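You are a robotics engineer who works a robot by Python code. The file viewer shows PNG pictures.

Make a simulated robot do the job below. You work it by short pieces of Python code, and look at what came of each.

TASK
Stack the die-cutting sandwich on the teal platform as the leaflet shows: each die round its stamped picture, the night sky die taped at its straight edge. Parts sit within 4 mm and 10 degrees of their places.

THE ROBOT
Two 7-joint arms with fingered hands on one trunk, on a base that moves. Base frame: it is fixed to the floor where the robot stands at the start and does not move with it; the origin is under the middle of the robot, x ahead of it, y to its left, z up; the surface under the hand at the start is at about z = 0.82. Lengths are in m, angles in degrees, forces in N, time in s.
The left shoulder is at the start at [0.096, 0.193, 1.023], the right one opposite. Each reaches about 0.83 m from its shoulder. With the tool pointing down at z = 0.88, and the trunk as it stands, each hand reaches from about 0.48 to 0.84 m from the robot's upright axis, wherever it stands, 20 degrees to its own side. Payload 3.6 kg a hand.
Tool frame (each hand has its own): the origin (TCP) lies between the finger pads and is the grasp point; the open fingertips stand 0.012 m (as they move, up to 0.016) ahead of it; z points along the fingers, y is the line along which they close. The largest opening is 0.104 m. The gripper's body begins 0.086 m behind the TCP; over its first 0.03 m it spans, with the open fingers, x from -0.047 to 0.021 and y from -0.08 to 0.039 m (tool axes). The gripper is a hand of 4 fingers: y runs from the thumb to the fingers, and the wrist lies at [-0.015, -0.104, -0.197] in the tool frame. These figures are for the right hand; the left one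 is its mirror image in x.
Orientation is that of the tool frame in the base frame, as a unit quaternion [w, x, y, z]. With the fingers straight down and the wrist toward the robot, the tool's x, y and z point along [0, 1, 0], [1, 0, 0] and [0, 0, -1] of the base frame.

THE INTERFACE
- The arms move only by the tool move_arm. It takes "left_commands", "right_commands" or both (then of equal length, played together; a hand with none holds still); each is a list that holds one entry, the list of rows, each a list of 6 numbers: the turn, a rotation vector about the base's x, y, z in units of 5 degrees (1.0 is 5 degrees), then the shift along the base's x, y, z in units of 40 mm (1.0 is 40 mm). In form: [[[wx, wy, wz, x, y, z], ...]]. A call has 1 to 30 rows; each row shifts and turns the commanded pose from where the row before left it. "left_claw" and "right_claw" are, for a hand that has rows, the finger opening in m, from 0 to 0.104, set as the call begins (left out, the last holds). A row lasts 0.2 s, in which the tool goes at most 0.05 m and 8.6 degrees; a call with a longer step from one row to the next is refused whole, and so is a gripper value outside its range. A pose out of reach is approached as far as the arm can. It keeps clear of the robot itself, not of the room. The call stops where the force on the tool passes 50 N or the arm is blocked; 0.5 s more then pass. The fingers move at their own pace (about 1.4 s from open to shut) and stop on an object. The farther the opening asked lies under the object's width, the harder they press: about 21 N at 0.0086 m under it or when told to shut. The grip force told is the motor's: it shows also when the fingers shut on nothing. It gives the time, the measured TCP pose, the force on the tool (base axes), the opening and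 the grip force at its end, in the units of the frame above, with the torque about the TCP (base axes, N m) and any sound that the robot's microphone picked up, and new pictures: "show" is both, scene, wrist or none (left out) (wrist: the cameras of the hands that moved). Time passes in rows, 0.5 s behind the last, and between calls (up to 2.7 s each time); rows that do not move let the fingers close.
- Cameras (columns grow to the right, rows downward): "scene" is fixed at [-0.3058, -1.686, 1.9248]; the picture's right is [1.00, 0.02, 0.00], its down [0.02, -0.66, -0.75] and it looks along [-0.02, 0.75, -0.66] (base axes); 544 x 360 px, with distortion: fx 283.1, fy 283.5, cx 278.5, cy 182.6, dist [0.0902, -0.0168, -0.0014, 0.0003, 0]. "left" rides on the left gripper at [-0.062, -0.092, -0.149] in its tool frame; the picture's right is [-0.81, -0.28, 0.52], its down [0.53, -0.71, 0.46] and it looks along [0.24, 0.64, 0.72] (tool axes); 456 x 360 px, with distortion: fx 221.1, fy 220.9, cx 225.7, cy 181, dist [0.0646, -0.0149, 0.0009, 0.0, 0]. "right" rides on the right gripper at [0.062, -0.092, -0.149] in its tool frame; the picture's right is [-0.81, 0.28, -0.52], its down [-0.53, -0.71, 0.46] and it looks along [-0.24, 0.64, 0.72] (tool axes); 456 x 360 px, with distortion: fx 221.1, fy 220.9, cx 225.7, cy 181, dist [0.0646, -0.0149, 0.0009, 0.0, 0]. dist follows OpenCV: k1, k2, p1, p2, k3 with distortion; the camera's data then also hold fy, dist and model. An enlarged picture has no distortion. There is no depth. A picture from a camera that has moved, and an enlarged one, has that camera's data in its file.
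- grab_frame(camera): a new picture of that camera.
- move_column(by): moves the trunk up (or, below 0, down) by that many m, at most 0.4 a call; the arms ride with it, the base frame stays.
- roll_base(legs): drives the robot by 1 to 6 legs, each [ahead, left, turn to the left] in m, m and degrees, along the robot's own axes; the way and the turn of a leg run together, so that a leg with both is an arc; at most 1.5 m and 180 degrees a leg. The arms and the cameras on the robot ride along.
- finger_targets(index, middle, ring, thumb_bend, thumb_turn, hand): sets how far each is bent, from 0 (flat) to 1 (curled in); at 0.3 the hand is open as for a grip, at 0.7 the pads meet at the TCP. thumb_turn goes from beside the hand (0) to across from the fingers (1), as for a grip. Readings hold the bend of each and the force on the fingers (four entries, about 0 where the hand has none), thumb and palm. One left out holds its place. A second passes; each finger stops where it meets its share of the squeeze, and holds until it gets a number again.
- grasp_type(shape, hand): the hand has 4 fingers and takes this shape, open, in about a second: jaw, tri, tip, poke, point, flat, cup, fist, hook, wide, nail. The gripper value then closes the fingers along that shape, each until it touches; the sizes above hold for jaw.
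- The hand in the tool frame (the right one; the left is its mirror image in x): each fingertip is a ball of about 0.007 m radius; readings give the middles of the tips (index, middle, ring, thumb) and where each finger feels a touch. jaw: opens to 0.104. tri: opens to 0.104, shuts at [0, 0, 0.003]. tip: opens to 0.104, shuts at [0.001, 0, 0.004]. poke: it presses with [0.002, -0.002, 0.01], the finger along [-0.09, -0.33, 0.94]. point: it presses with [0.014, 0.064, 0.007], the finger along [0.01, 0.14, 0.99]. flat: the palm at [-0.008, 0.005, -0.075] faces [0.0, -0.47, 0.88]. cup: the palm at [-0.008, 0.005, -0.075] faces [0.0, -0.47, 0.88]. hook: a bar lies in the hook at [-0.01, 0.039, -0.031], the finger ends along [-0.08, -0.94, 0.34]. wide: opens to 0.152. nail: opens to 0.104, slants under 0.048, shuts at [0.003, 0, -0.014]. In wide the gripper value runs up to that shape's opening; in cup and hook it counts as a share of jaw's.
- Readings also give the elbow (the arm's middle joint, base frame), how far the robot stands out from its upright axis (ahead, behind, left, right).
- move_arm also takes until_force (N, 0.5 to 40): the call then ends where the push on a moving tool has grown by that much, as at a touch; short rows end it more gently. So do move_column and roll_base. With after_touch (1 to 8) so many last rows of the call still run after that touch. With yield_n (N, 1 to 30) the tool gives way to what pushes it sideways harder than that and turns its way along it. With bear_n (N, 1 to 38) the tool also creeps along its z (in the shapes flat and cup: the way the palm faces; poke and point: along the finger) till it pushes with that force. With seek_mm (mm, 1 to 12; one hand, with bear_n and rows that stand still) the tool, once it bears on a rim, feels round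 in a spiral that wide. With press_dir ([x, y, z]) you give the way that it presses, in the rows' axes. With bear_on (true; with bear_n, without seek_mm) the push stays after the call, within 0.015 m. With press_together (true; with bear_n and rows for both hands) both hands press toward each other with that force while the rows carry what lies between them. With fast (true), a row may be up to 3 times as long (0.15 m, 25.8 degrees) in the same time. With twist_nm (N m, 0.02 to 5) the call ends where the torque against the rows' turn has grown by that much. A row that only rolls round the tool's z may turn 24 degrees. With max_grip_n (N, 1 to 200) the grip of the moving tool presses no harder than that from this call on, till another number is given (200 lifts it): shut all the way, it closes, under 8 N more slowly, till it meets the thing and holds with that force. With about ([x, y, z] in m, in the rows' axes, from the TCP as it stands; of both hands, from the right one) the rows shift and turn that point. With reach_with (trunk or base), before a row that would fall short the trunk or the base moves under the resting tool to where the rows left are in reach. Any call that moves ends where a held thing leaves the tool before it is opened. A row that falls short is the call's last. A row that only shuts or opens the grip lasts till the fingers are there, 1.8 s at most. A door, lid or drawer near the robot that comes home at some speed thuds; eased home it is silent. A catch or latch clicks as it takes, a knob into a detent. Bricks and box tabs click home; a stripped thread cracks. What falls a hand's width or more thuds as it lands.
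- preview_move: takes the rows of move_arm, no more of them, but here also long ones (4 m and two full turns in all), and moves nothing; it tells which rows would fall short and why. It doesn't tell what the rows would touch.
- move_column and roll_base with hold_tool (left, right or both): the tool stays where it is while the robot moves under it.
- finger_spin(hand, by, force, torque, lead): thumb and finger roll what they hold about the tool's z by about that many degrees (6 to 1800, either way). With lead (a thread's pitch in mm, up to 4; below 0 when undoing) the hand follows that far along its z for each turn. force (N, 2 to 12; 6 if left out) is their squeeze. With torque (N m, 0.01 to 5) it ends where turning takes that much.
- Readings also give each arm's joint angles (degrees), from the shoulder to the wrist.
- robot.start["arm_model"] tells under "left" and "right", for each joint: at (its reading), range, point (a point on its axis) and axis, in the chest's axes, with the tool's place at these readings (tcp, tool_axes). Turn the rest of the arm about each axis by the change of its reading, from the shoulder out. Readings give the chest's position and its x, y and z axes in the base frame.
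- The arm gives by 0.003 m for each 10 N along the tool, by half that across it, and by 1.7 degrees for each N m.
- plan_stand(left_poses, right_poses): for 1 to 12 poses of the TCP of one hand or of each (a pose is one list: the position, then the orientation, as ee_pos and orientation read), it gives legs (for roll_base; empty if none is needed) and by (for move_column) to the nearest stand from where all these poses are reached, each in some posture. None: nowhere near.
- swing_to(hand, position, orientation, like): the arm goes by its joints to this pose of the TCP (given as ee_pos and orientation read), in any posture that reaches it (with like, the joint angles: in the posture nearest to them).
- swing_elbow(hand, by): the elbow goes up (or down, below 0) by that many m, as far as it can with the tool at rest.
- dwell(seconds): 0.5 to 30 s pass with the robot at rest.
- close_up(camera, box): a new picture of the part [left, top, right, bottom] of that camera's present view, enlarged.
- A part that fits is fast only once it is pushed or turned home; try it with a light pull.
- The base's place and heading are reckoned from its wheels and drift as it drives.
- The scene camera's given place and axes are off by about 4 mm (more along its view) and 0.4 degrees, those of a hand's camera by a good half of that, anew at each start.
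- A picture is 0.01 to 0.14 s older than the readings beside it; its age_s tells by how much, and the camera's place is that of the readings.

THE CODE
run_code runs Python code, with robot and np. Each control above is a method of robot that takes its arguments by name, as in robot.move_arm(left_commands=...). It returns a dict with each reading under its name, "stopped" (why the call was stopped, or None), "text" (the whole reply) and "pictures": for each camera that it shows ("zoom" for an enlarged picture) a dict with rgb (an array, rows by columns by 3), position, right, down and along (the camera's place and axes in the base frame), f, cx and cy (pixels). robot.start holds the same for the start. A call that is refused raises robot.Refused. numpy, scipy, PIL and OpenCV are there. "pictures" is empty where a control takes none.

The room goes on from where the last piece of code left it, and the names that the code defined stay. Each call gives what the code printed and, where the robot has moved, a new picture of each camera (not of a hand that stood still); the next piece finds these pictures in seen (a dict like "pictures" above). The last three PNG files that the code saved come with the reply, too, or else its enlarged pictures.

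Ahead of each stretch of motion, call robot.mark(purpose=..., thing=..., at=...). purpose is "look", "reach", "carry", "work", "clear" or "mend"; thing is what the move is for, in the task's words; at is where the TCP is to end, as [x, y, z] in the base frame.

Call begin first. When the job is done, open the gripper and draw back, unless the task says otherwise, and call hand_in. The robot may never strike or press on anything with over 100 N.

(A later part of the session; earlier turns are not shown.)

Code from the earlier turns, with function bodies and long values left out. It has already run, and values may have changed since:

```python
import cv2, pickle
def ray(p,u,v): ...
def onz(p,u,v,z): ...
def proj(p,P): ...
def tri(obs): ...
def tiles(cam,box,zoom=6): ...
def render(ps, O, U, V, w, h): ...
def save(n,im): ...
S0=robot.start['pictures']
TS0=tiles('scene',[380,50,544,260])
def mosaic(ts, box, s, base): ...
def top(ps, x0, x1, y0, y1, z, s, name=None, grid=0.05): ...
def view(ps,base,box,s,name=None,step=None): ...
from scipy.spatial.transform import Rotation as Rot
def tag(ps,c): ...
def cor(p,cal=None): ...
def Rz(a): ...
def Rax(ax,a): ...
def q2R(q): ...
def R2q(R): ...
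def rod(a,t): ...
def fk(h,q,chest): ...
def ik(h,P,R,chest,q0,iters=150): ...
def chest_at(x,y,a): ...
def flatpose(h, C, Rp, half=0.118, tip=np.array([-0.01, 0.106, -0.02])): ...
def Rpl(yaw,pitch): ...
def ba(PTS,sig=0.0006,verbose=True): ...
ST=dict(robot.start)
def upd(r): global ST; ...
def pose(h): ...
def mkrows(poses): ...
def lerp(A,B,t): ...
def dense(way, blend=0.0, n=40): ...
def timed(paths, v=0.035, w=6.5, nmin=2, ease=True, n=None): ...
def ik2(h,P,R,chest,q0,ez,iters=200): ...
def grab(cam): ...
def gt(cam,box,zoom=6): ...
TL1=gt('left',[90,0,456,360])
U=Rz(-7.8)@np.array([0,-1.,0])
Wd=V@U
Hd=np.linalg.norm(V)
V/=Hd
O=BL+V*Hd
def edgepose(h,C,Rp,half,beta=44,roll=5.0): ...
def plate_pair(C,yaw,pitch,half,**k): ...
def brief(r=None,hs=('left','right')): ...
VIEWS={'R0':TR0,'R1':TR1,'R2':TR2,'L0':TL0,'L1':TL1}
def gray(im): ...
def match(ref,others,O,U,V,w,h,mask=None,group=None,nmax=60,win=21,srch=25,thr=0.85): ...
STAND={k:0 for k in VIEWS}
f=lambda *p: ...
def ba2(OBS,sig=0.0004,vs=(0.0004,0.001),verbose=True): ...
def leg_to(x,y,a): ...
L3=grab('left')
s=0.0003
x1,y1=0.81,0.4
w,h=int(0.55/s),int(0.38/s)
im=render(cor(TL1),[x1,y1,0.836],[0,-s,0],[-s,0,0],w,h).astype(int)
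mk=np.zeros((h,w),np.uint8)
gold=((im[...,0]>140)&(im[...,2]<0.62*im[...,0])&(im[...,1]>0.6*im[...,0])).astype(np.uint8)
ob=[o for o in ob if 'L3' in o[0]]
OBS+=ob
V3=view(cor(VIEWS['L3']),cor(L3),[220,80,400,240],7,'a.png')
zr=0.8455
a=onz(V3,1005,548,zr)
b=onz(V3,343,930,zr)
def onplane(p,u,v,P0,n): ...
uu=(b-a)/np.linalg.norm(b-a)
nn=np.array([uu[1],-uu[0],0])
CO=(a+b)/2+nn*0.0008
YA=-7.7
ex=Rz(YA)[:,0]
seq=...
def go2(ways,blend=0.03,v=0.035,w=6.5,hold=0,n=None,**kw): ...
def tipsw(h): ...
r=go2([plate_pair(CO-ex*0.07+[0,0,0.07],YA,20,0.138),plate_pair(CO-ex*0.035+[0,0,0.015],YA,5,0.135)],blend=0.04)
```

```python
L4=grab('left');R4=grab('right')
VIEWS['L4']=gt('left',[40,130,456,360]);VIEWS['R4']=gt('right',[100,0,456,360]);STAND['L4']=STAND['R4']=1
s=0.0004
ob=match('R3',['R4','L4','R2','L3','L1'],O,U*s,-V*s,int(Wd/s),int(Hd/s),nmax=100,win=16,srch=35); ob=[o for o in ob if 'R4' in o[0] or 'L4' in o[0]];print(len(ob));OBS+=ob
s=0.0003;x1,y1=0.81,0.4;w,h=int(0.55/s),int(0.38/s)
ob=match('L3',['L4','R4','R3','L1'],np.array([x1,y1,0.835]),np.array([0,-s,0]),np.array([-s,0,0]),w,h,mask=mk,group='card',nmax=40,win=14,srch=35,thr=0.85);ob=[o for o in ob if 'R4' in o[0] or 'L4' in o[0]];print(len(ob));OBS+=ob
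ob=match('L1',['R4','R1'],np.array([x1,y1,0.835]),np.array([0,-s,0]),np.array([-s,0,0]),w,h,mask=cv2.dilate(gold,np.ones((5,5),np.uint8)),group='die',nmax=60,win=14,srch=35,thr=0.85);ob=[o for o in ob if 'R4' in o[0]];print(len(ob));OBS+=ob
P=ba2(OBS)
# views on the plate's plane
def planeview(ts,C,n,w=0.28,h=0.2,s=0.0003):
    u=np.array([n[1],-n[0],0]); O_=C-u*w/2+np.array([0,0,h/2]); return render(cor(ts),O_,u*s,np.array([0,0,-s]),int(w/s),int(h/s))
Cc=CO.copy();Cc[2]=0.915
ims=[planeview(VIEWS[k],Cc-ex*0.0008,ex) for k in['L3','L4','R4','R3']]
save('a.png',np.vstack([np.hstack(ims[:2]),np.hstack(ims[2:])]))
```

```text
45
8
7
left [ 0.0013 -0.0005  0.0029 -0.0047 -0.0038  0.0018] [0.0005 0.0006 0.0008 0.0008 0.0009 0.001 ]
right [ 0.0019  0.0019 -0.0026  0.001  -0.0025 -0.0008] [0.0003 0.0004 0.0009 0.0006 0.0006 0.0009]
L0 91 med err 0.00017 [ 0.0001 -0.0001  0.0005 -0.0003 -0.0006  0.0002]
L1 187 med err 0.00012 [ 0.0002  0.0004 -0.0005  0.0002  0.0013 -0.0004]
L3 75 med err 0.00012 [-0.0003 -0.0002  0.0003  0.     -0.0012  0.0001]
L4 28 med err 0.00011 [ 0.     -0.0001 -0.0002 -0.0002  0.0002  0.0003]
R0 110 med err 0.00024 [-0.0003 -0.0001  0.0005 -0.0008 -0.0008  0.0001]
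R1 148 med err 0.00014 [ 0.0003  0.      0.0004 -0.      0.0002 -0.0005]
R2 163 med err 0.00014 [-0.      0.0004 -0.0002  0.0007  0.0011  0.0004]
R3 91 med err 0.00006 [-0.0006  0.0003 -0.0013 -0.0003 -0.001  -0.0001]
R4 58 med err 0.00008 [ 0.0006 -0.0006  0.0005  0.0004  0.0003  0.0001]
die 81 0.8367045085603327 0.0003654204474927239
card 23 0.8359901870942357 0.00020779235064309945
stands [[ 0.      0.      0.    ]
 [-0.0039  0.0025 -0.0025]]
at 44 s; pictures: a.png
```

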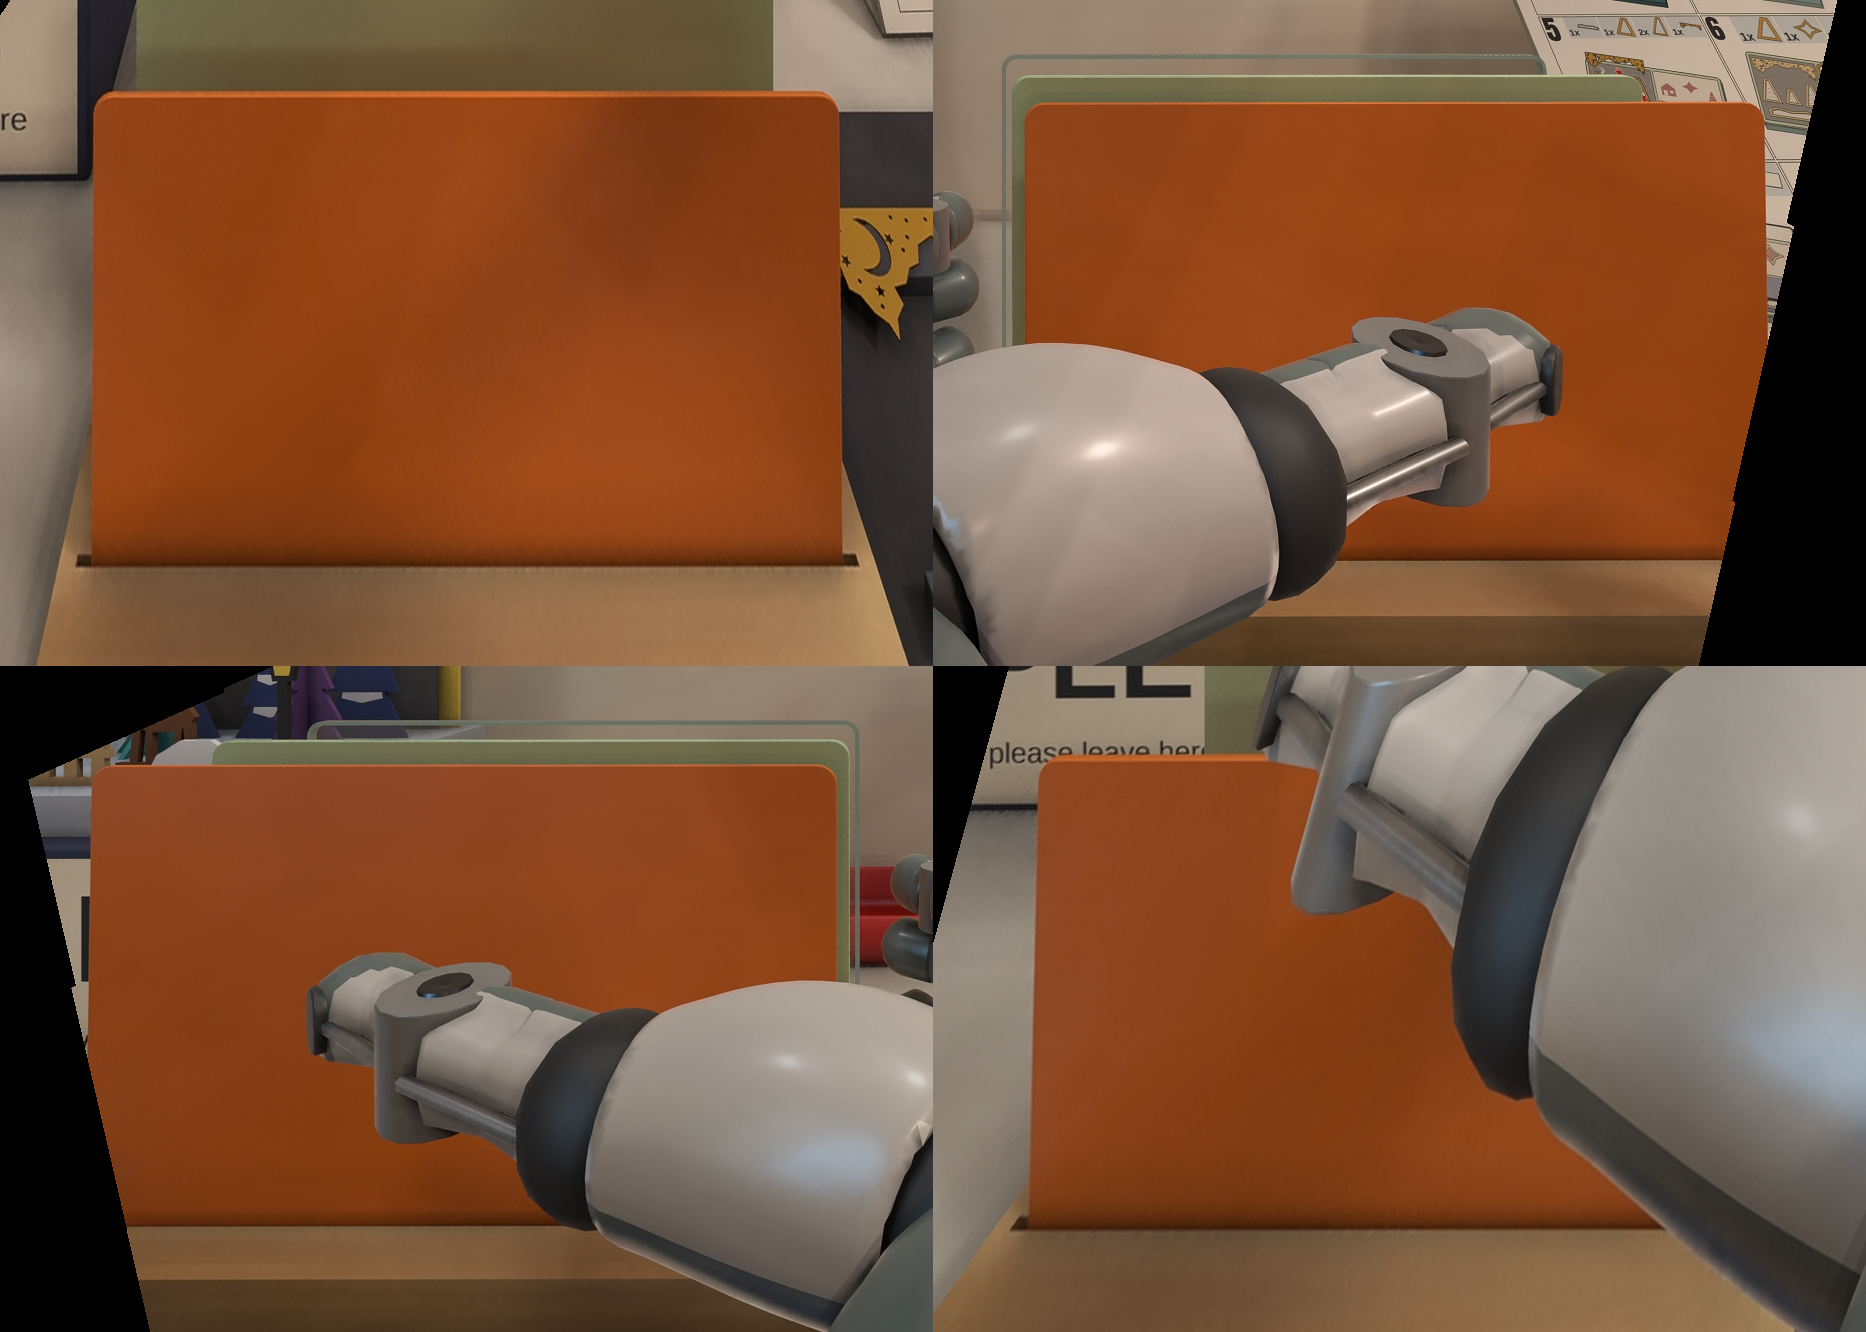

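```python
def pv_point(C,n,i,j,w=0.28,h=0.2,s=0.0003):
    u=np.array([n[1],-n[0],0]); return C-u*w/2+np.array([0,0,h/2])+u*s*i-np.array([0,0,s*j])
def tri_rays(rs):
    A=np.zeros((3,3));b=np.zeros(3)
    for o,P in rs:
        d=(P-o)/np.linalg.norm(P-o); M=np.eye(3)-np.outer(d,d);A+=M;b+=M@o
    Xp=np.linalg.solve(A,b); return Xp,np.round([1000*np.linalg.norm(np.cross((P-o)/np.linalg.norm(P-o),Xp-o)) for o,P in rs],1)
org=lambda k: cor(VIEWS[k][0])['position']
C_=Cc-ex*0.0008
TLc=tri_rays([(org(k),pv_point(C_,ex,i,j)) for k,i,j in[('L4',92,103),('R4',91,99),('L3',94,97),('R3',105,95)]])
TRc_=tri_rays([(org(k),pv_point(C_,ex,i,j)) for k,i,j in[('L4',832,103),('R4',837,99),('L3',839,97)]])
print(TLc,TRc_,np.linalg.norm(TLc[0]-TRc_[0]))
print('slot',tri_rays([(org(k),pv_point(C_,ex,i,j)) for k,i,j in[('L3',92,566),('R3',96,563)]]),tri_rays([(org(k),pv_point(C_,ex,i,j)) for k,i,j in[('L3',466,566),('R3',470,563),('L4',463,560),('R4',464,559)]]))
# fingertips in the hand cameras
ims=[]
for h,k,base in(('left','L4',L4),('right','R4',R4)):
    box=[180,140,240,200] if h=='left' else [215,140,275,200]
    q=view(cor(gt(h,[box[0]-5,box[1]-5,box[2]+5,box[3]+5])),cor(base),box,12); im=q['rgb'].copy()
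    for t in tipsw(h):
        uv,d=proj(q,t); cv2.circle(im,tuple(np.int32(uv)),int(q['f']*0.007/d),(0,255,0),1)
    ims.append(im)
save('a.png',np.hstack(ims))
```

```text
(array([0.7372, 0.3405, 0.9843]), array([0.5, 1.4, 0.1, 1.3])) (array([0.7073, 0.1188, 0.9845]), array([0.8, 0.7, 0.9])) 0.2236569131230575
slot (array([0.737 , 0.341 , 0.8438]), array([0.1, 0.1])) (array([0.7211, 0.2296, 0.8465]), array([0.7, 1.3, 0.7, 1. ]))
at 46 s; pictures: a.png
```

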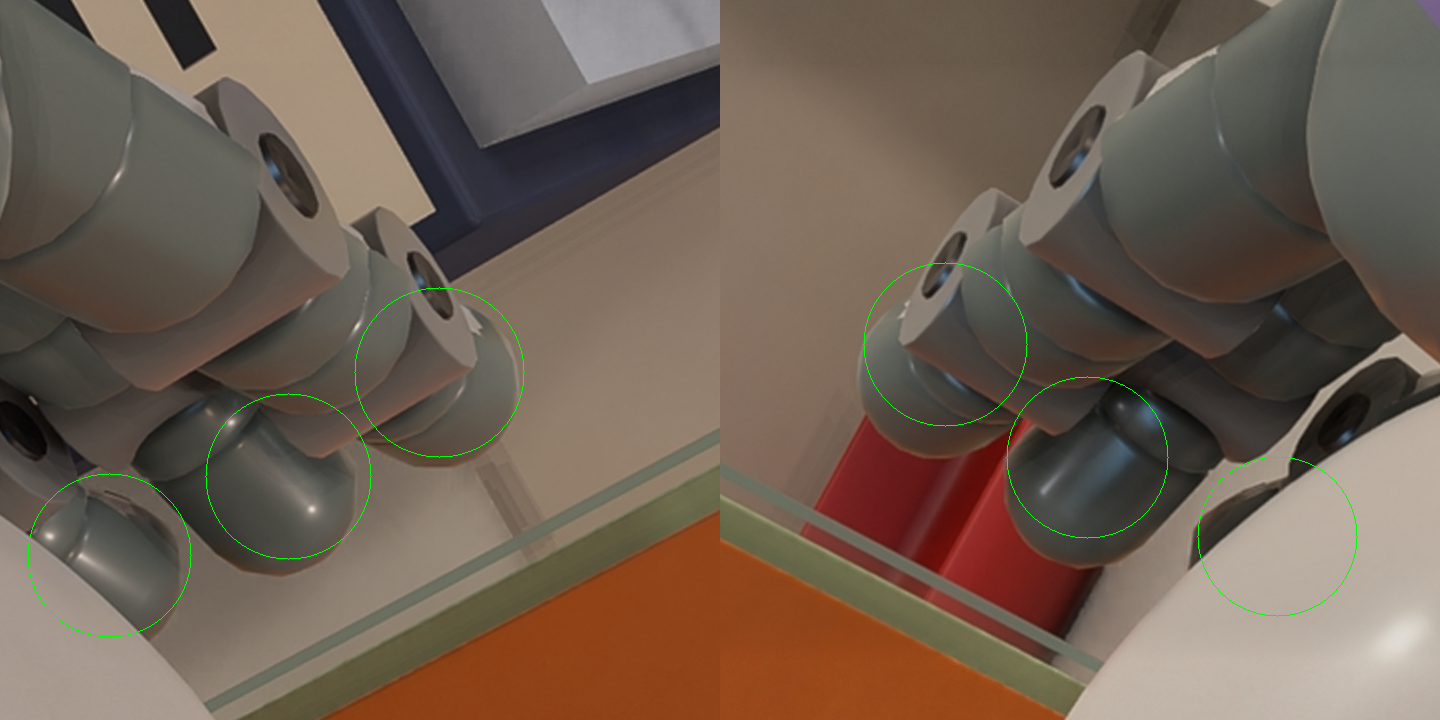

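```python
r=upd(robot.swing_elbow(hand='right',by=-0.06))
YA=-7.68; ex=Rz(YA)[:,0]
CO=np.array([0.7240,0.2295,0.93])
r=go2([plate_pair(CO+[0,0,0.002],YA,0,0.131),plate_pair(CO,YA,0,0.1225)],blend=0.012,v=0.015)
brief(); 
for h in('left','right'): print((tipsw(h)[:3]-CO)@Rz(YA))
```

```text
left rows 5 err mm [ 1.5 -2.   0.7] deg 0.26
right rows 5 err mm [-1.1  1.4 -1.6] deg 0.61
left pos [0.6945, 0.3155, 0.9453] F [-0.3, 0.6, -0.7] open 0.0981 grip 0.0 ff [0.0, 0.0, 0.0, 0.0, 0.0, 0.0] 
   q [52.3, 17.3, -21.1, 98.0, -16.8, -25.6, 133.3] elbow [0.2445, 0.5373, 0.8442]
right pos [0.6697, 0.1543, 0.943] F [0.2, 0.0, 0.3] open 0.0952 grip 0.1 ff [0.0, 0.0, 0.0, 0.0, 0.0, 0.1] 
   q [54.8, 13.4, -29.5, 96.8, -32.2, -31.6, 146.2] elbow [0.1882, 0.015, 0.8462]
clock 51.2 base [-0.0, 0.2949, -7.0] chest [0.0619, 0.2846, 1.1291]
[[ 0.0014  0.1208  0.0173]
 [ 0.0032  0.1193  0.0008]
 [ 0.0005  0.1207 -0.0157]]
[[-0.0002 -0.1229  0.0157]
 [ 0.0005 -0.1203 -0.0004]
 [-0.0028 -0.1223 -0.0179]]
at 51 s; pictures: scene, right, left
```

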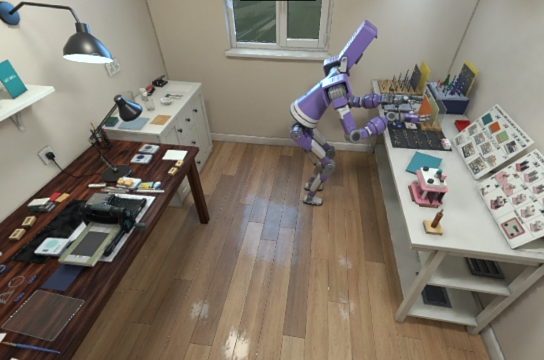

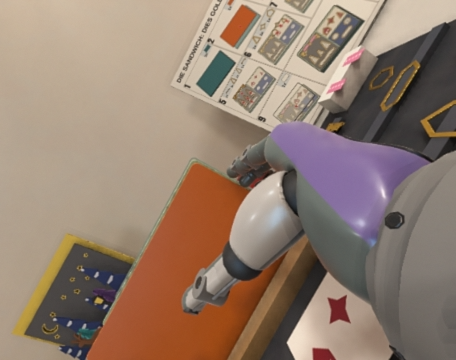

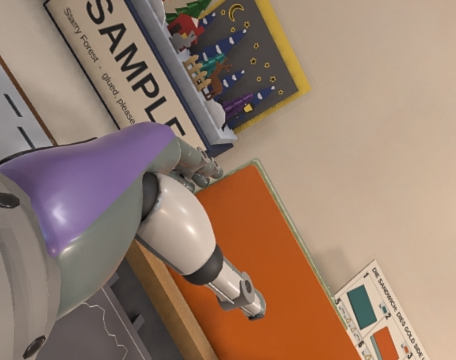

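```python
Sx=grab('scene')
view(gt('scene',[335,80,450,150]),Sx,[335,80,450,150],12,'a.png')
def fingerview(name='b.png',extra=None):
    ims=[]
    for h in('left','right'):
        base=grab(h);box=[180,140,250,210] if h=='left' else [205,140,275,210]
        q=view(cor(gt(h,[box[0]-5,box[1]-5,box[2]+5,box[3]+5])),cor(base),box,11); im=q['rgb'].copy()
        for t in tipsw(h):
            uv,d=proj(q,t); cv2.circle(im,tuple(np.int32(uv)),int(q['f']*0.007/d),(0,255,0),1)
        if extra is not None:
            for A,B in extra: cv2.line(im,tuple(np.int32(proj(q,A)[0])),tuple(np.int32(proj(q,B)[0])),(0,255,255),1)
        ims.append(im)
    save(name,np.hstack(ims))
fingerview(extra=[(TLc[0],TLc[0]-[0,0,0.1]),(TRc_[0],TRc_[0]-[0,0,0.1])])
```

```text
at 57 s; pictures: a.png, b.png
```

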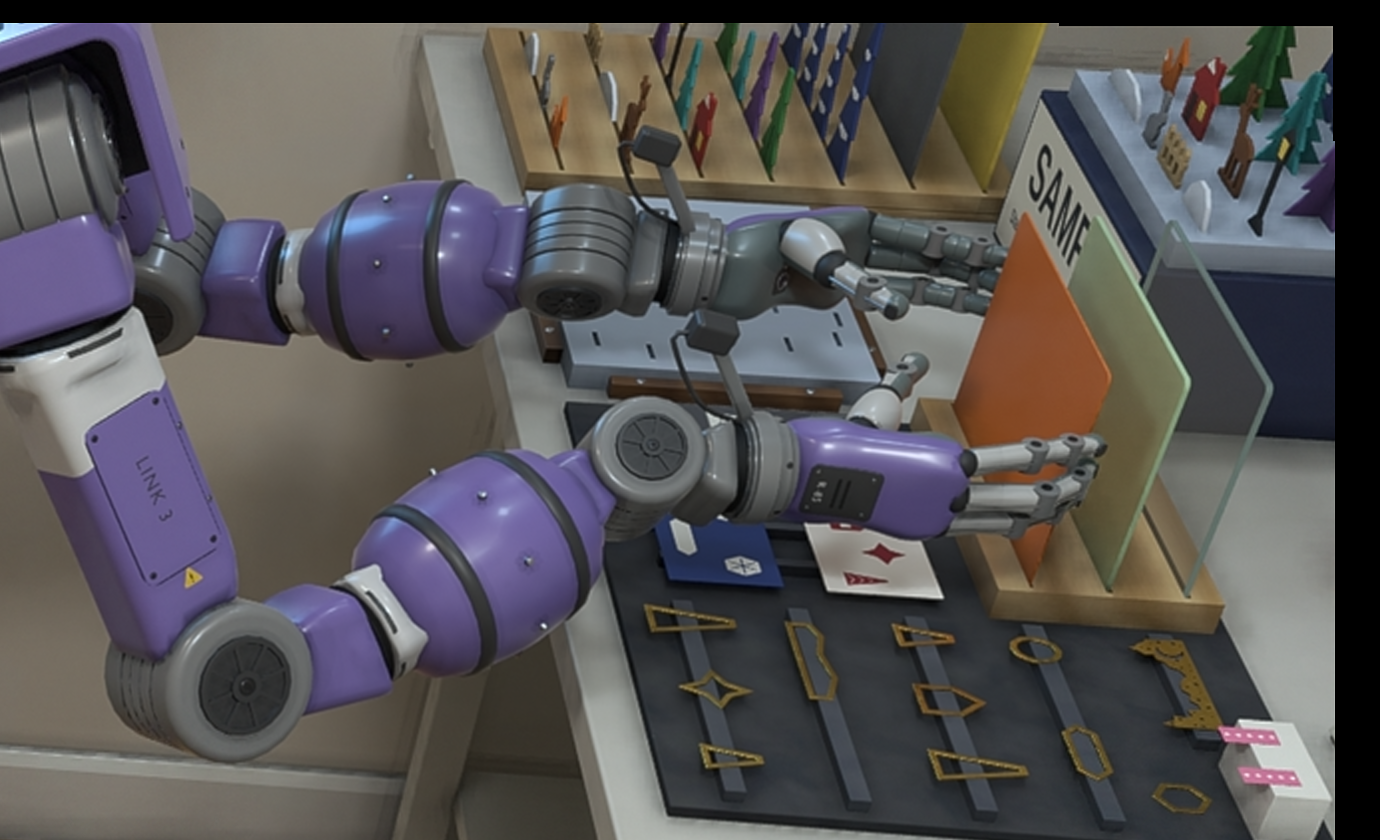

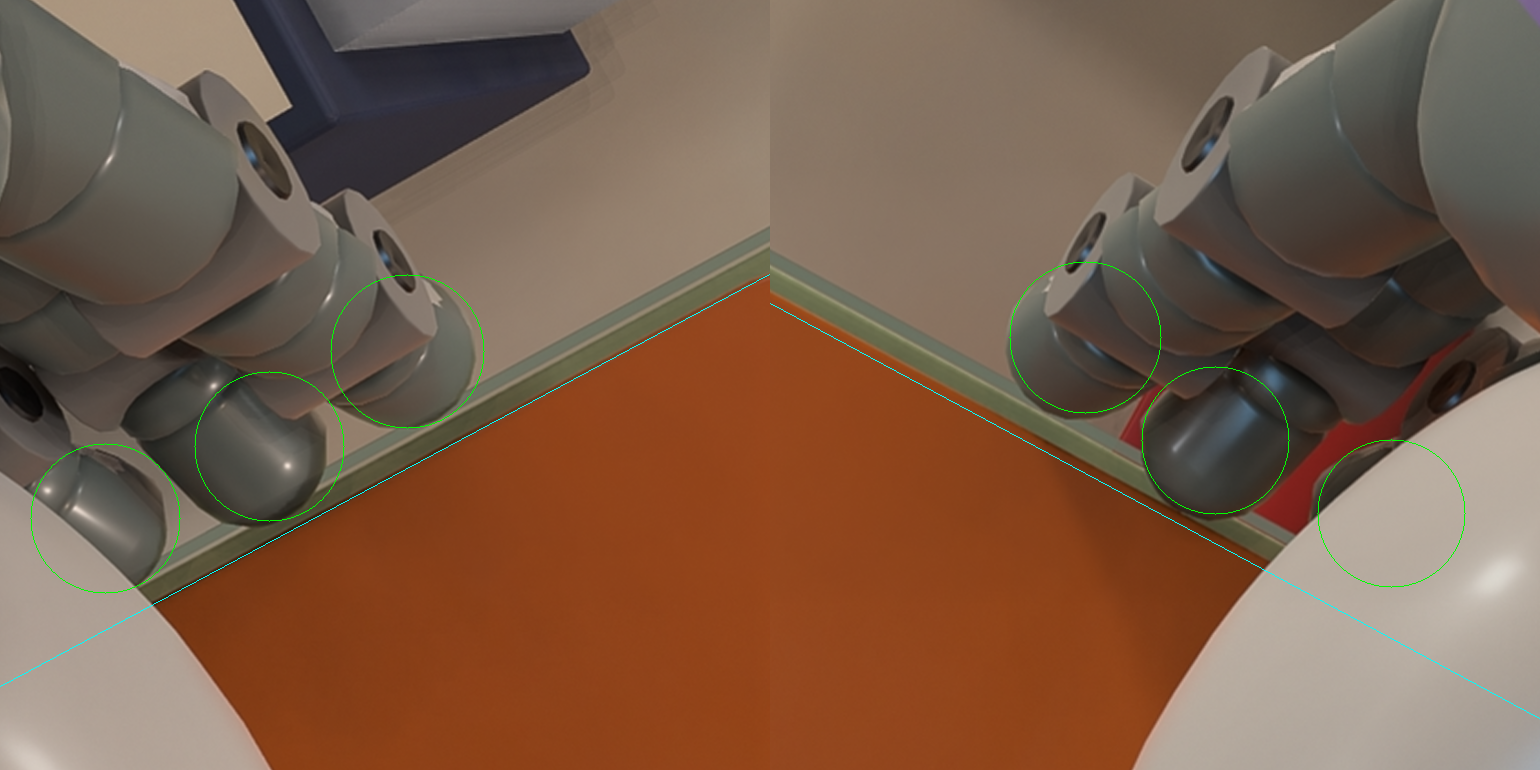

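```python
robot.mark(purpose='reach',thing='orange plate',at=plate_pair(CO,YA,0,0.117)['left'][0].tolist())
Z=[[0.]*6]
r=upd(robot.move_arm(left_commands=[Z*7],right_commands=[Z*7],bear_n=7,press_together=True,about=(CO-pose('right')[0]).tolist())); print(r['text'])
for h in('left','right'): print((tipsw(h)[:3]-CO)@Rz(YA))
fingerview(extra=[(TLc[0],TLc[0]-[0,0,0.1]),(TRc_[0],TRc_[0]-[0,0,0.1])])
```

```text
clock: 58.9
left_ee_pos: [0.6919, 0.3067, 0.9463]
left_orientation: [0.646, 0.277, 0.625, -0.338]
left_contact_force: [1.6, 3.6, 1.2]
left_mean force: [0.88, 2.5, 0.18]
left_wrist_torque: [0.04, -0.11, 0.03]
left_opening: 0.0959
left_finger_force: 0.1
left_shape: jaw
left_bend: [0.3, 0.3, 0.29, 0.34, 0.97]
left_finger forces: [2.5, 0.1, 2.0, 0.0, 0.0, 0.1]
left_fingertips: [[-0.0056, 0.0592, 0.0022], [0.011, 0.0587, 0.0043], [0.0277, 0.0609, -0.0013], [-0.0005, -0.0602, 0.0018]]
left_touch: [[-0.0057, 0.0524, -0.004], -, [0.0275, 0.0562, -0.0049], -]
left_joint angles: [52.3, 15.6, -21.1, 97.8, -18.1, -26.0, 132.8]
left_elbow: [0.2439, 0.5294, 0.8436]
right_ee_pos: [0.6719, 0.1636, 0.9438]
right_orientation: [-0.245, 0.656, 0.192, 0.687]
right_contact_force: [1.4, -4.8, 0.3]
right_mean force: [0.12, -2.86, 0.17]
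right_wrist_torque: [-0.04, -0.03, -0.09]
right_opening: 0.0976
right_finger_force: 0.1
right_shape: jaw
right_bend: [0.29, 0.3, 0.29, 0.35, 0.97]
right_finger forces: [1.7, 0.5, 2.0, 0.1, 0.1, 0.1]
right_fingertips: [[0.0065, 0.0592, 0.0024], [-0.0103, 0.0592, 0.0041], [-0.0278, 0.0613, -0.0001], [0.0004, -0.0588, 0.0005]]
right_touch: [[0.0066, 0.0514, 0.0008], [-0.0114, 0.0536, 0.0], [-0.0267, 0.0549, -0.001], -]
right_joint angles: [54.9, 11.6, -29.5, 96.1, -33.6, -32.0, 145.9]
right_elbow: [0.194, 0.0264, 0.8452]
left joints allow a turn about the tool's z of: [320.0, -170.0]
right joints allow a turn about the tool's z of: [190.0, -20.0]
trunk travel left (down, up): [-0.351, 0.185]
robot x, y, heading: [0.0001, 0.2949, -7.0]
stands out: [0.739, 0.273, 0.333, 0.309]
chest position: [0.0622, 0.2844, 1.1291]
chest axes: [[0.8453, -0.1074, -0.5234], [0.1261, 0.992, 0.0], [0.5192, -0.066, 0.8521]]
[[ 0.0005  0.1136  0.0182]
 [ 0.0017  0.1103  0.0018]
 [-0.0007  0.1142 -0.0153]]
[[-0.0002 -0.1138  0.017 ]
 [ 0.0011 -0.1112  0.0004]
 [-0.0003 -0.1141 -0.0174]]
at 60 s; pictures: scene, right, left, b.png
```

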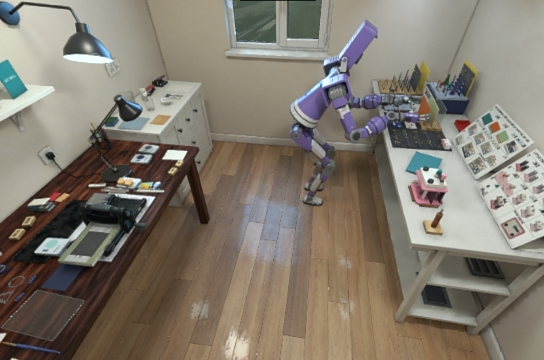

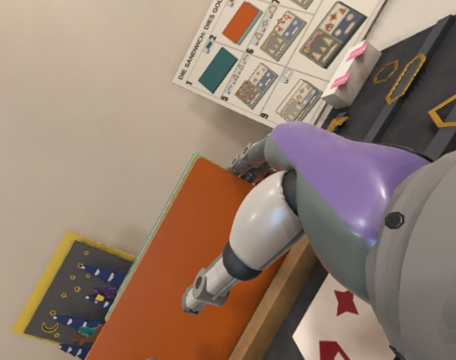

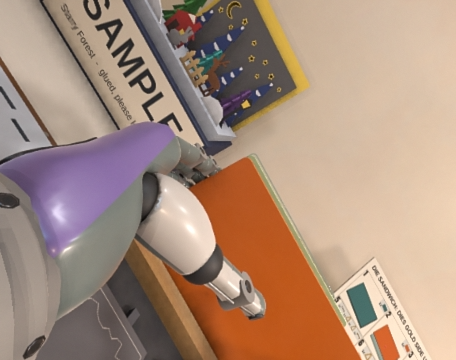

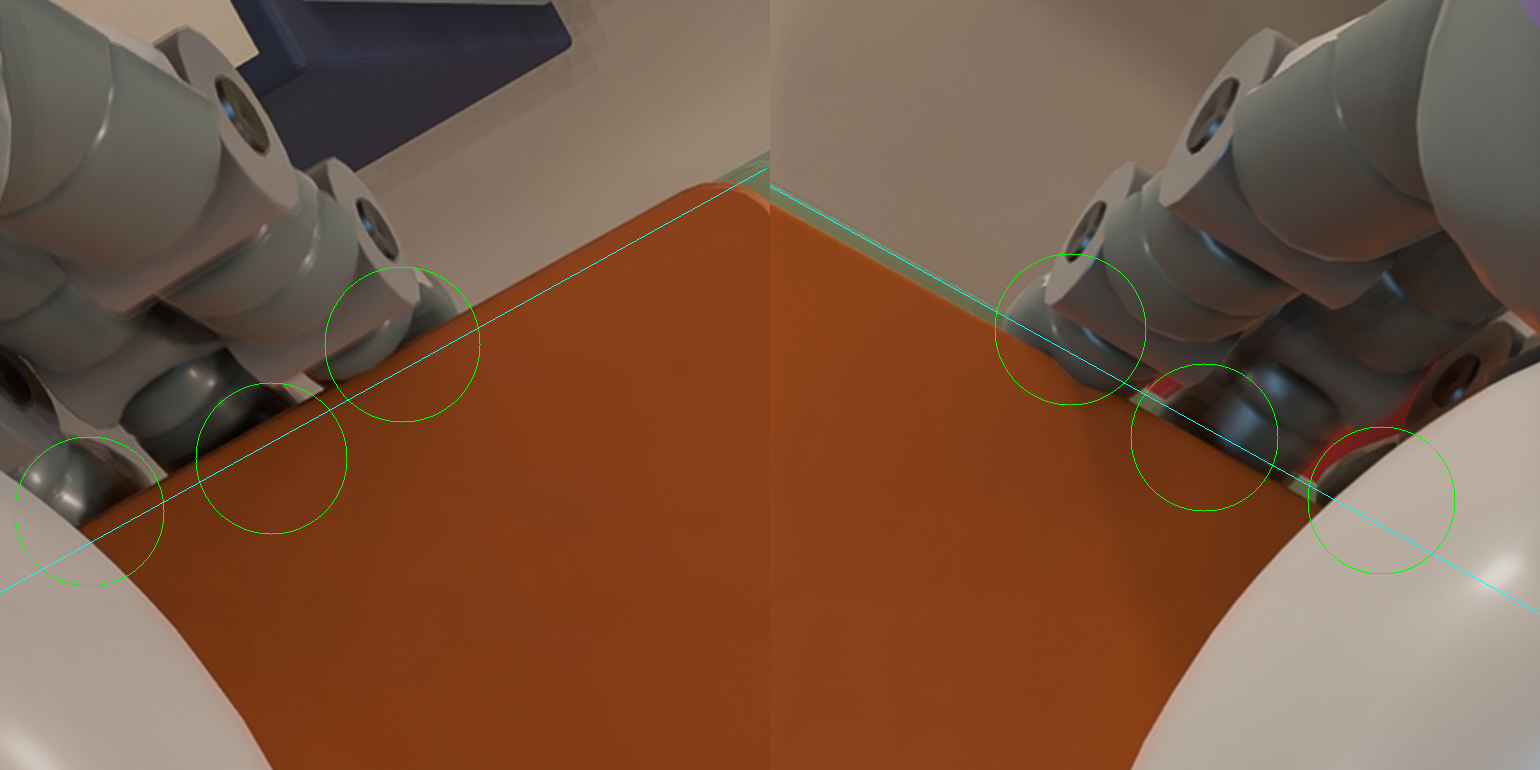

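```python
Sx2=grab('scene')
A1=view(gt('scene',[405,92,445,135]),Sx2,[405,92,445,135],20)['rgb']
A0=view(TS0,S0['scene'],[405,92,445,135],20)['rgb']
save('a.png',np.hstack([A0,A1]))
TLn=gt('left',[170,130,400,360]);TRn=gt('right',[60,130,290,360])
save('b.png',np.hstack([planeview(T,C_,ex) for T in(TLn,TRn)]))
r=upd(robot.dwell(seconds=0.5));print(r['text'])
```

```text
clock: 70.6
left_ee_pos: [0.6945, 0.3097, 0.9442]
left_orientation: [0.647, 0.276, 0.626, -0.337]
left_contact_force: [3.7, 6.0, 1.0]
left_mean force: [4.82, 6.93, 0.58]
left_wrist_torque: [-0.01, -0.02, 0.09]
left_opening: 0.0956
left_finger_force: 0.1
left_shape: jaw
left_bend: [0.33, 0.3, 0.3, 0.34, 0.97]
left_finger forces: [8.0, 0.0, 0.1, 0.0, 0.1, 0.1]
left_fingertips: [[-0.0064, 0.0562, 0.0042], [0.011, 0.0587, 0.0043], [0.0287, 0.0595, 0.0006], [-0.0005, -0.0602, 0.0018]]
left_touch: [[-0.006, 0.0496, -0.0031], -, -, -]
left_joint angles: [52.3, 15.7, -20.9, 97.8, -18.1, -26.2, 132.8]
left_elbow: [0.2433, 0.5305, 0.8462]
right_ee_pos: [0.6737, 0.1614, 0.9426]
right_orientation: [-0.245, 0.657, 0.19, 0.687]
right_contact_force: [3.1, -7.8, 1.1]
right_mean force: [3.17, -7.37, 0.39]
right_wrist_torque: [0.02, -0.02, -0.09]
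right_opening: 0.0953
right_finger_force: 0.1
right_shape: jaw
right_bend: [0.33, 0.3, 0.3, 0.35, 0.97]
right_finger forces: [7.3, 0.0, 0.2, 0.1, 0.1, 0.1]
right_fingertips: [[0.0063, 0.0557, 0.0032], [-0.0103, 0.0592, 0.0041], [-0.0276, 0.06, -0.0001], [0.0004, -0.0588, 0.0005]]
right_touch: [[0.0066, 0.0511, -0.0009], -, -, -]
right_joint angles: [55.2, 11.7, -29.6, 96.2, -33.1, -32.5, 145.6]
right_elbow: [0.1917, 0.0206, 0.8432]
trunk travel left (down, up): [-0.351, 0.185]
robot x, y, heading: [-0.0, 0.2949, -7.0]
stands out: [0.739, 0.273, 0.334, 0.31]
chest position: [0.0632, 0.2856, 1.1281]
chest axes: [[0.8451, -0.1075, -0.5237], [0.1261, 0.992, 0.0], [0.5195, -0.066, 0.8519]]
at 71 s; pictures: scene, a.png, b.png
```

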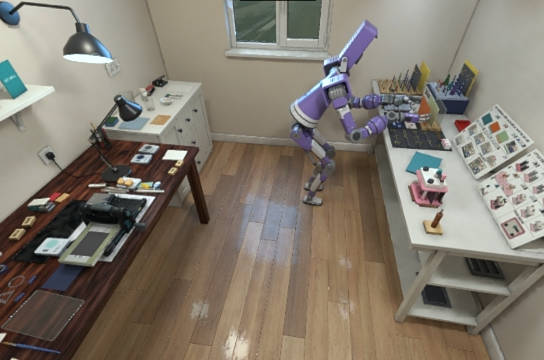

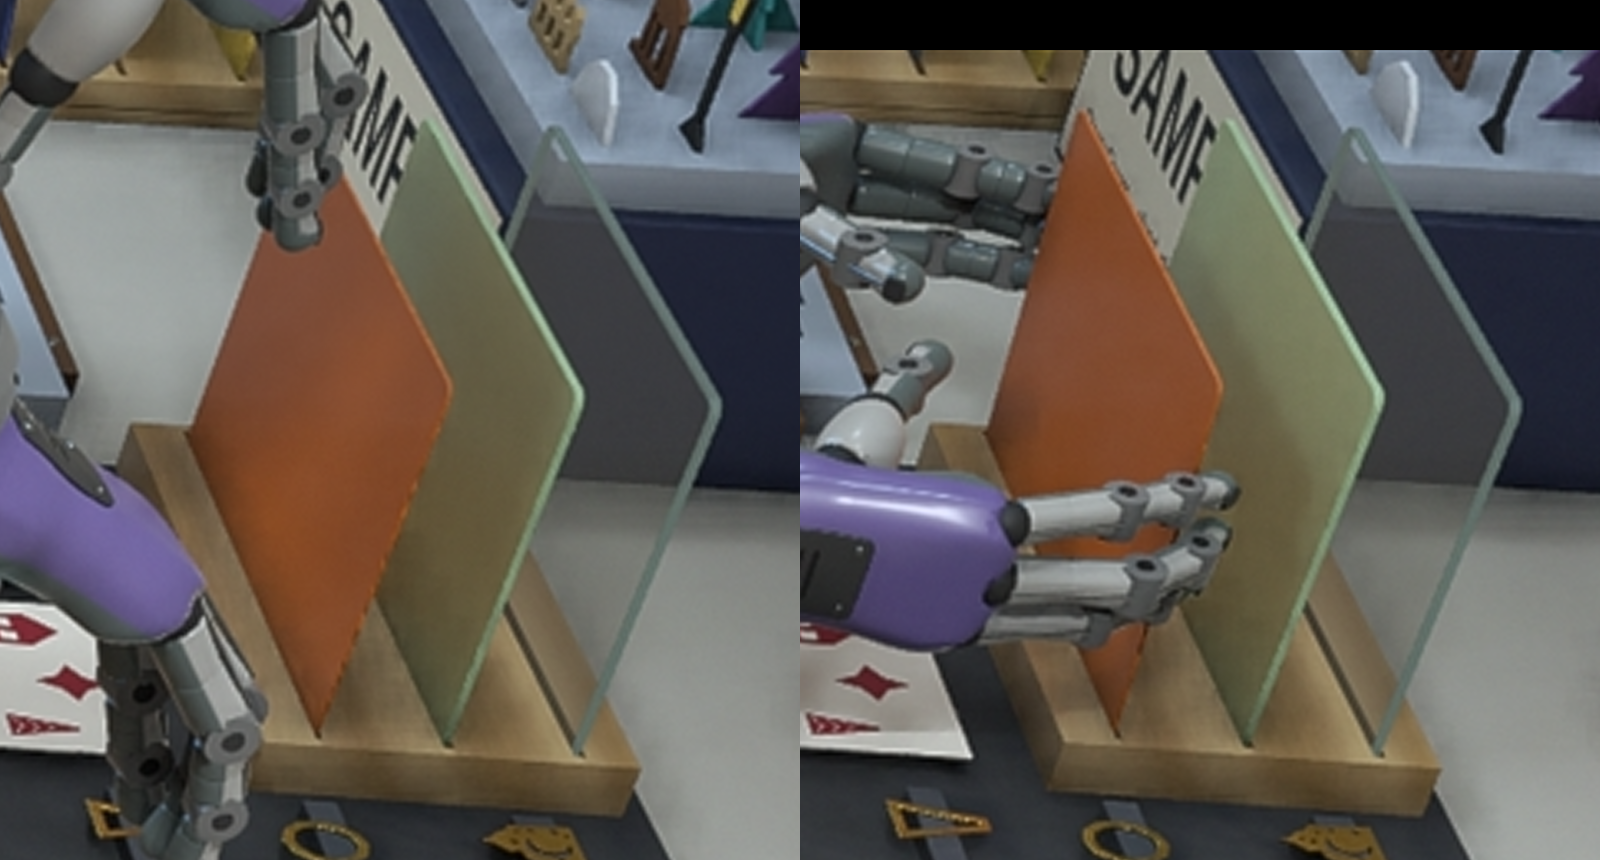

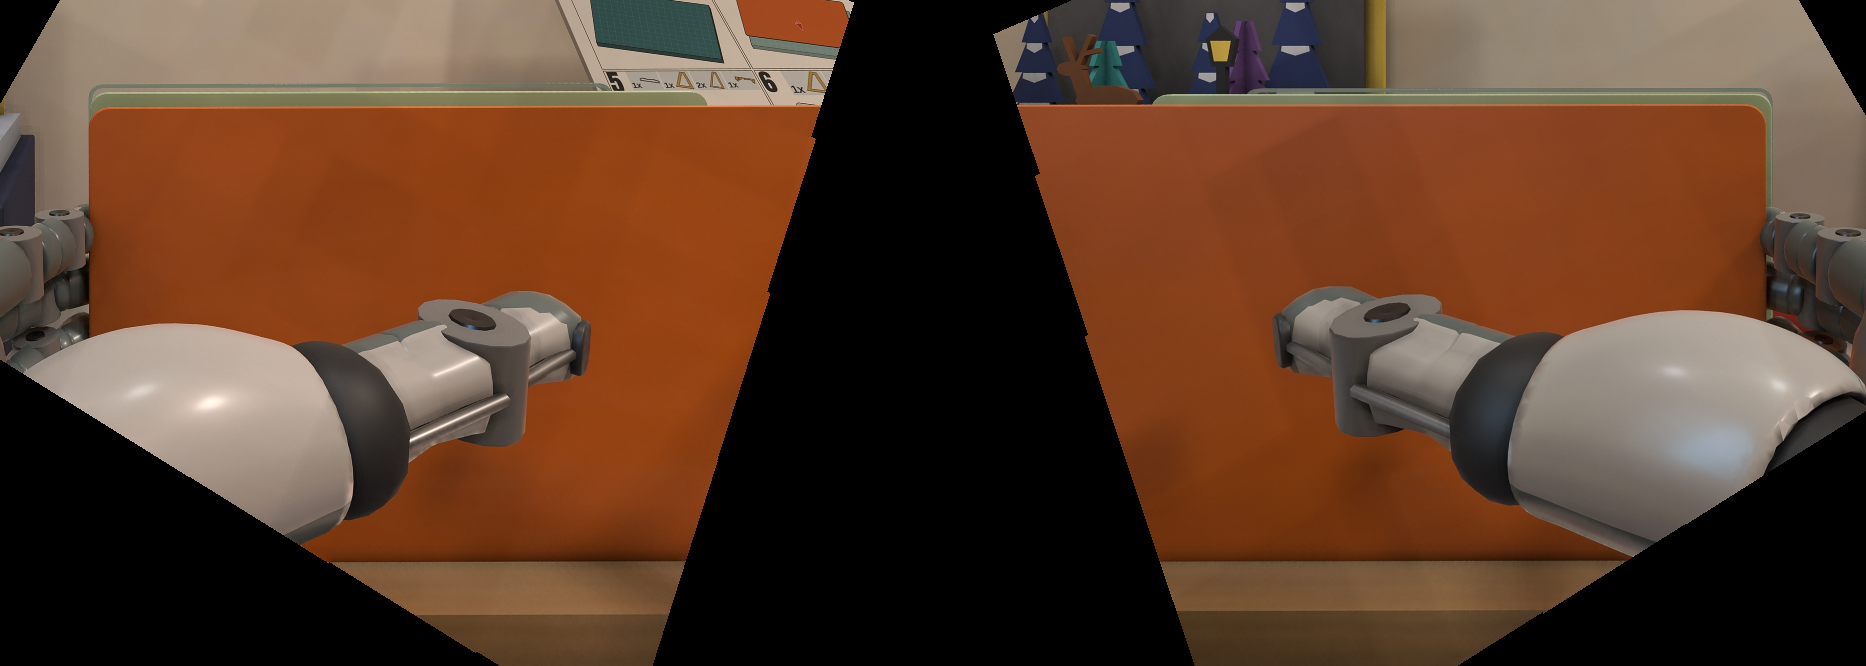

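```python
ey=Rz(YA)[:,1]
robot.mark(purpose='mend',thing='orange plate',at=(pose('left')[0]+ey*0.016-ex*0.025).tolist())
PL,RL=pose('left');PR,RR=pose('right')
r=go2([{'left':(PL+ey*0.017,RL),'right':(PR-ey*0.017,RR)},{'left':(PL+ey*0.018-ex*0.028,RL),'right':(PR-ey*0.018-ex*0.028,RR)}],blend=0.004,v=0.012)
for h in('left','right'):
    r=upd(robot.finger_targets(index=0.0,middle=0.45,ring=0.0,thumb_bend=0.5,hand=h))
r=upd(robot.dwell(seconds=0.5))
brief()
for h in('left','right'): print(ST[h+'_bend'],ST[h+'_fingertips'])
Sx2=grab('scene')
view(gt('scene',[385,85,445,140]),Sx2,[385,88,445,138],18,'a.png');
```

```text
left rows 6 err mm [-1.8 -4.3  1.7] deg 0.30
right rows 6 err mm [-0.9  3.9  0.1] deg 0.51
left pos [0.6672, 0.3271, 0.946] F [-0.3, 0.4, -0.3] open 0.1201 grip 0.1 ff [0.0, 0.1, 0.0, 0.2, 0.0, 0.1] 
   q [47.3, 19.1, -19.5, 104.8, -15.7, -27.3, 132.1] elbow [0.2233, 0.5542, 0.8397]
right pos [0.642, 0.1517, 0.942] F [0.1, -0.4, 0.3] open 0.1035 grip 0.1 ff [0.0, 0.1, 0.0, 0.1, 0.0, 0.0] 
   q [50.2, 15.0, -28.5, 103.6, -31.1, -33.6, 144.1] elbow [0.165, 0.0132, 0.8361]
clock 75.7 base [-0.0, 0.2949, -7.0] chest [0.0631, 0.2846, 1.1293]
[0.0, 0.45, 0.0, 0.36, 1.0] [[-0.0117, 0.0962, -0.0244], [0.0117, 0.0401, 0.0043], [0.033, 0.1012, -0.0268], [-0.0042, -0.0351, 0.0033]]
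[0.11, 0.45, 0.01, 0.38, 0.97] [[0.0099, 0.0827, -0.0113], [-0.0111, 0.0405, 0.0039], [-0.032, 0.097, -0.0243], [0.0038, -0.0344, 0.0036]]
at 76 s; pictures: scene, right, left, a.png
```

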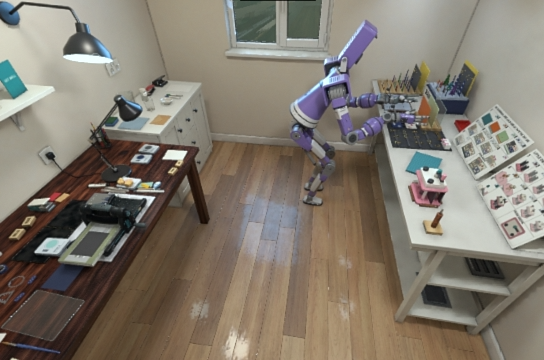

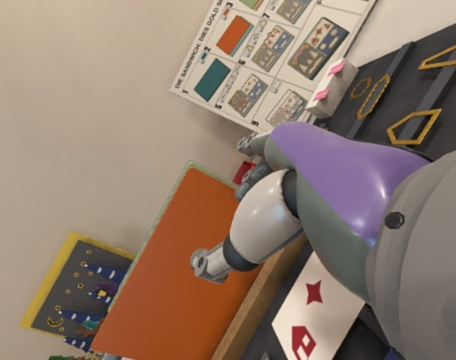

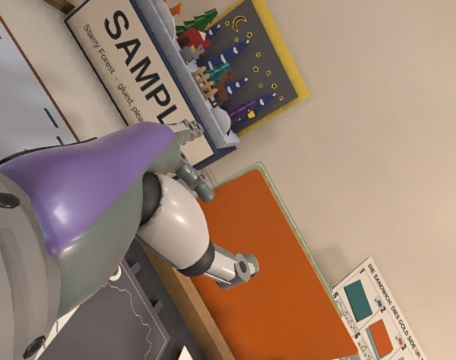

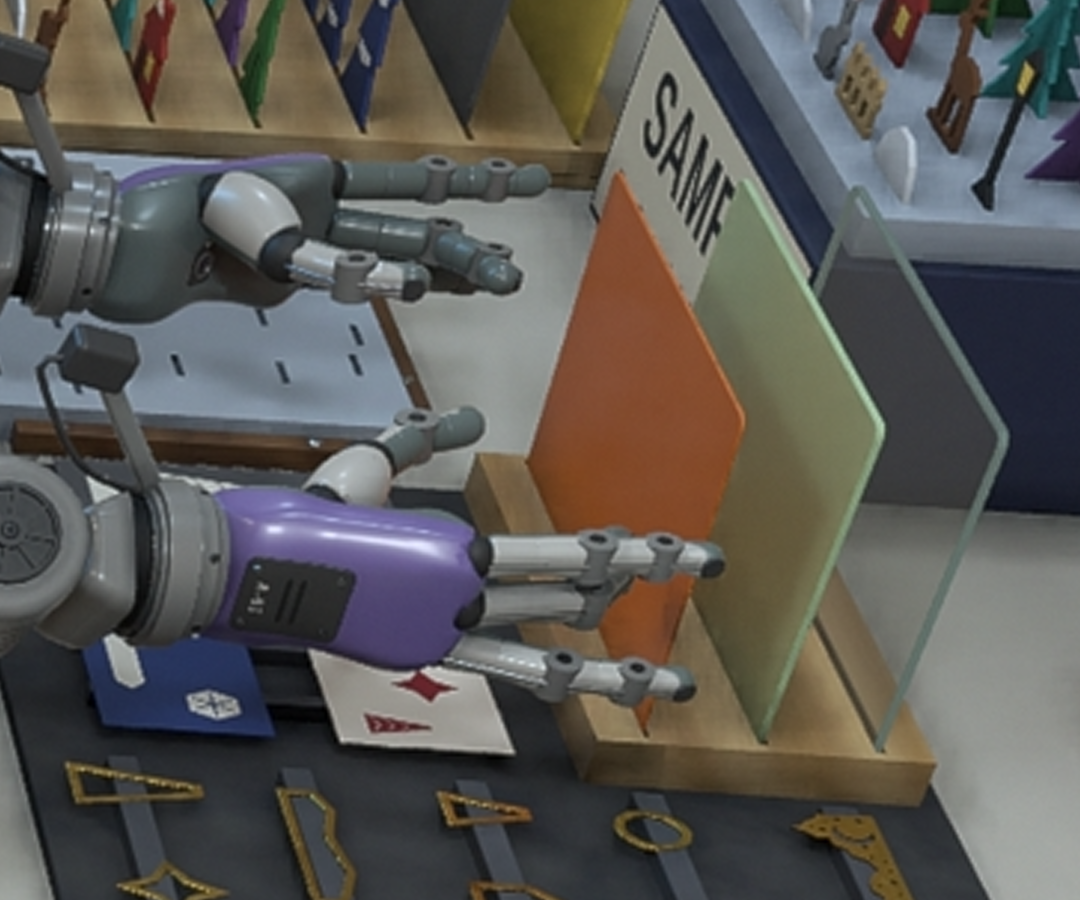

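```python
r=upd(robot.dwell(seconds=0.5))
for h in('left','right'): print(ST[h+'_bend'],ST[h+'_fingertips'],ST[h+'_ee_pos'])
VIEWS['L5']=gt('left',[170,100,456,360]);VIEWS['R5']=gt('right',[60,0,400,360]);STAND['L5']=STAND['R5']=1
C_=np.array([0.7222,0.2297,0.915])
save('b.png',np.hstack([planeview(VIEWS[k],C_,ex,h=0.2,s=0.0003) for k in('L5','R5')]))
Sx2=grab('scene')
A1=view(gt('scene',[405,88,445,135]),Sx2,[405,92,445,135],20)['rgb']
save('a.png',np.hstack([A0,A1]))
```

```text
[0.01, 0.45, 0.0, 0.33, 1.0] [[-0.0114, 0.0956, -0.0251], [0.0117, 0.0401, 0.0043], [0.0328, 0.0991, -0.0254], [-0.0082, -0.041, 0.0034]] [0.6672, 0.327, 0.946]
[0.1, 0.45, 0.01, 0.37, 0.98] [[0.0096, 0.0841, -0.0114], [-0.0111, 0.0405, 0.0039], [-0.032, 0.097, -0.0243], [0.0038, -0.0344, 0.0036]] [0.6421, 0.1517, 0.942]
at 76 s; pictures: scene, left, b.png, a.png
```

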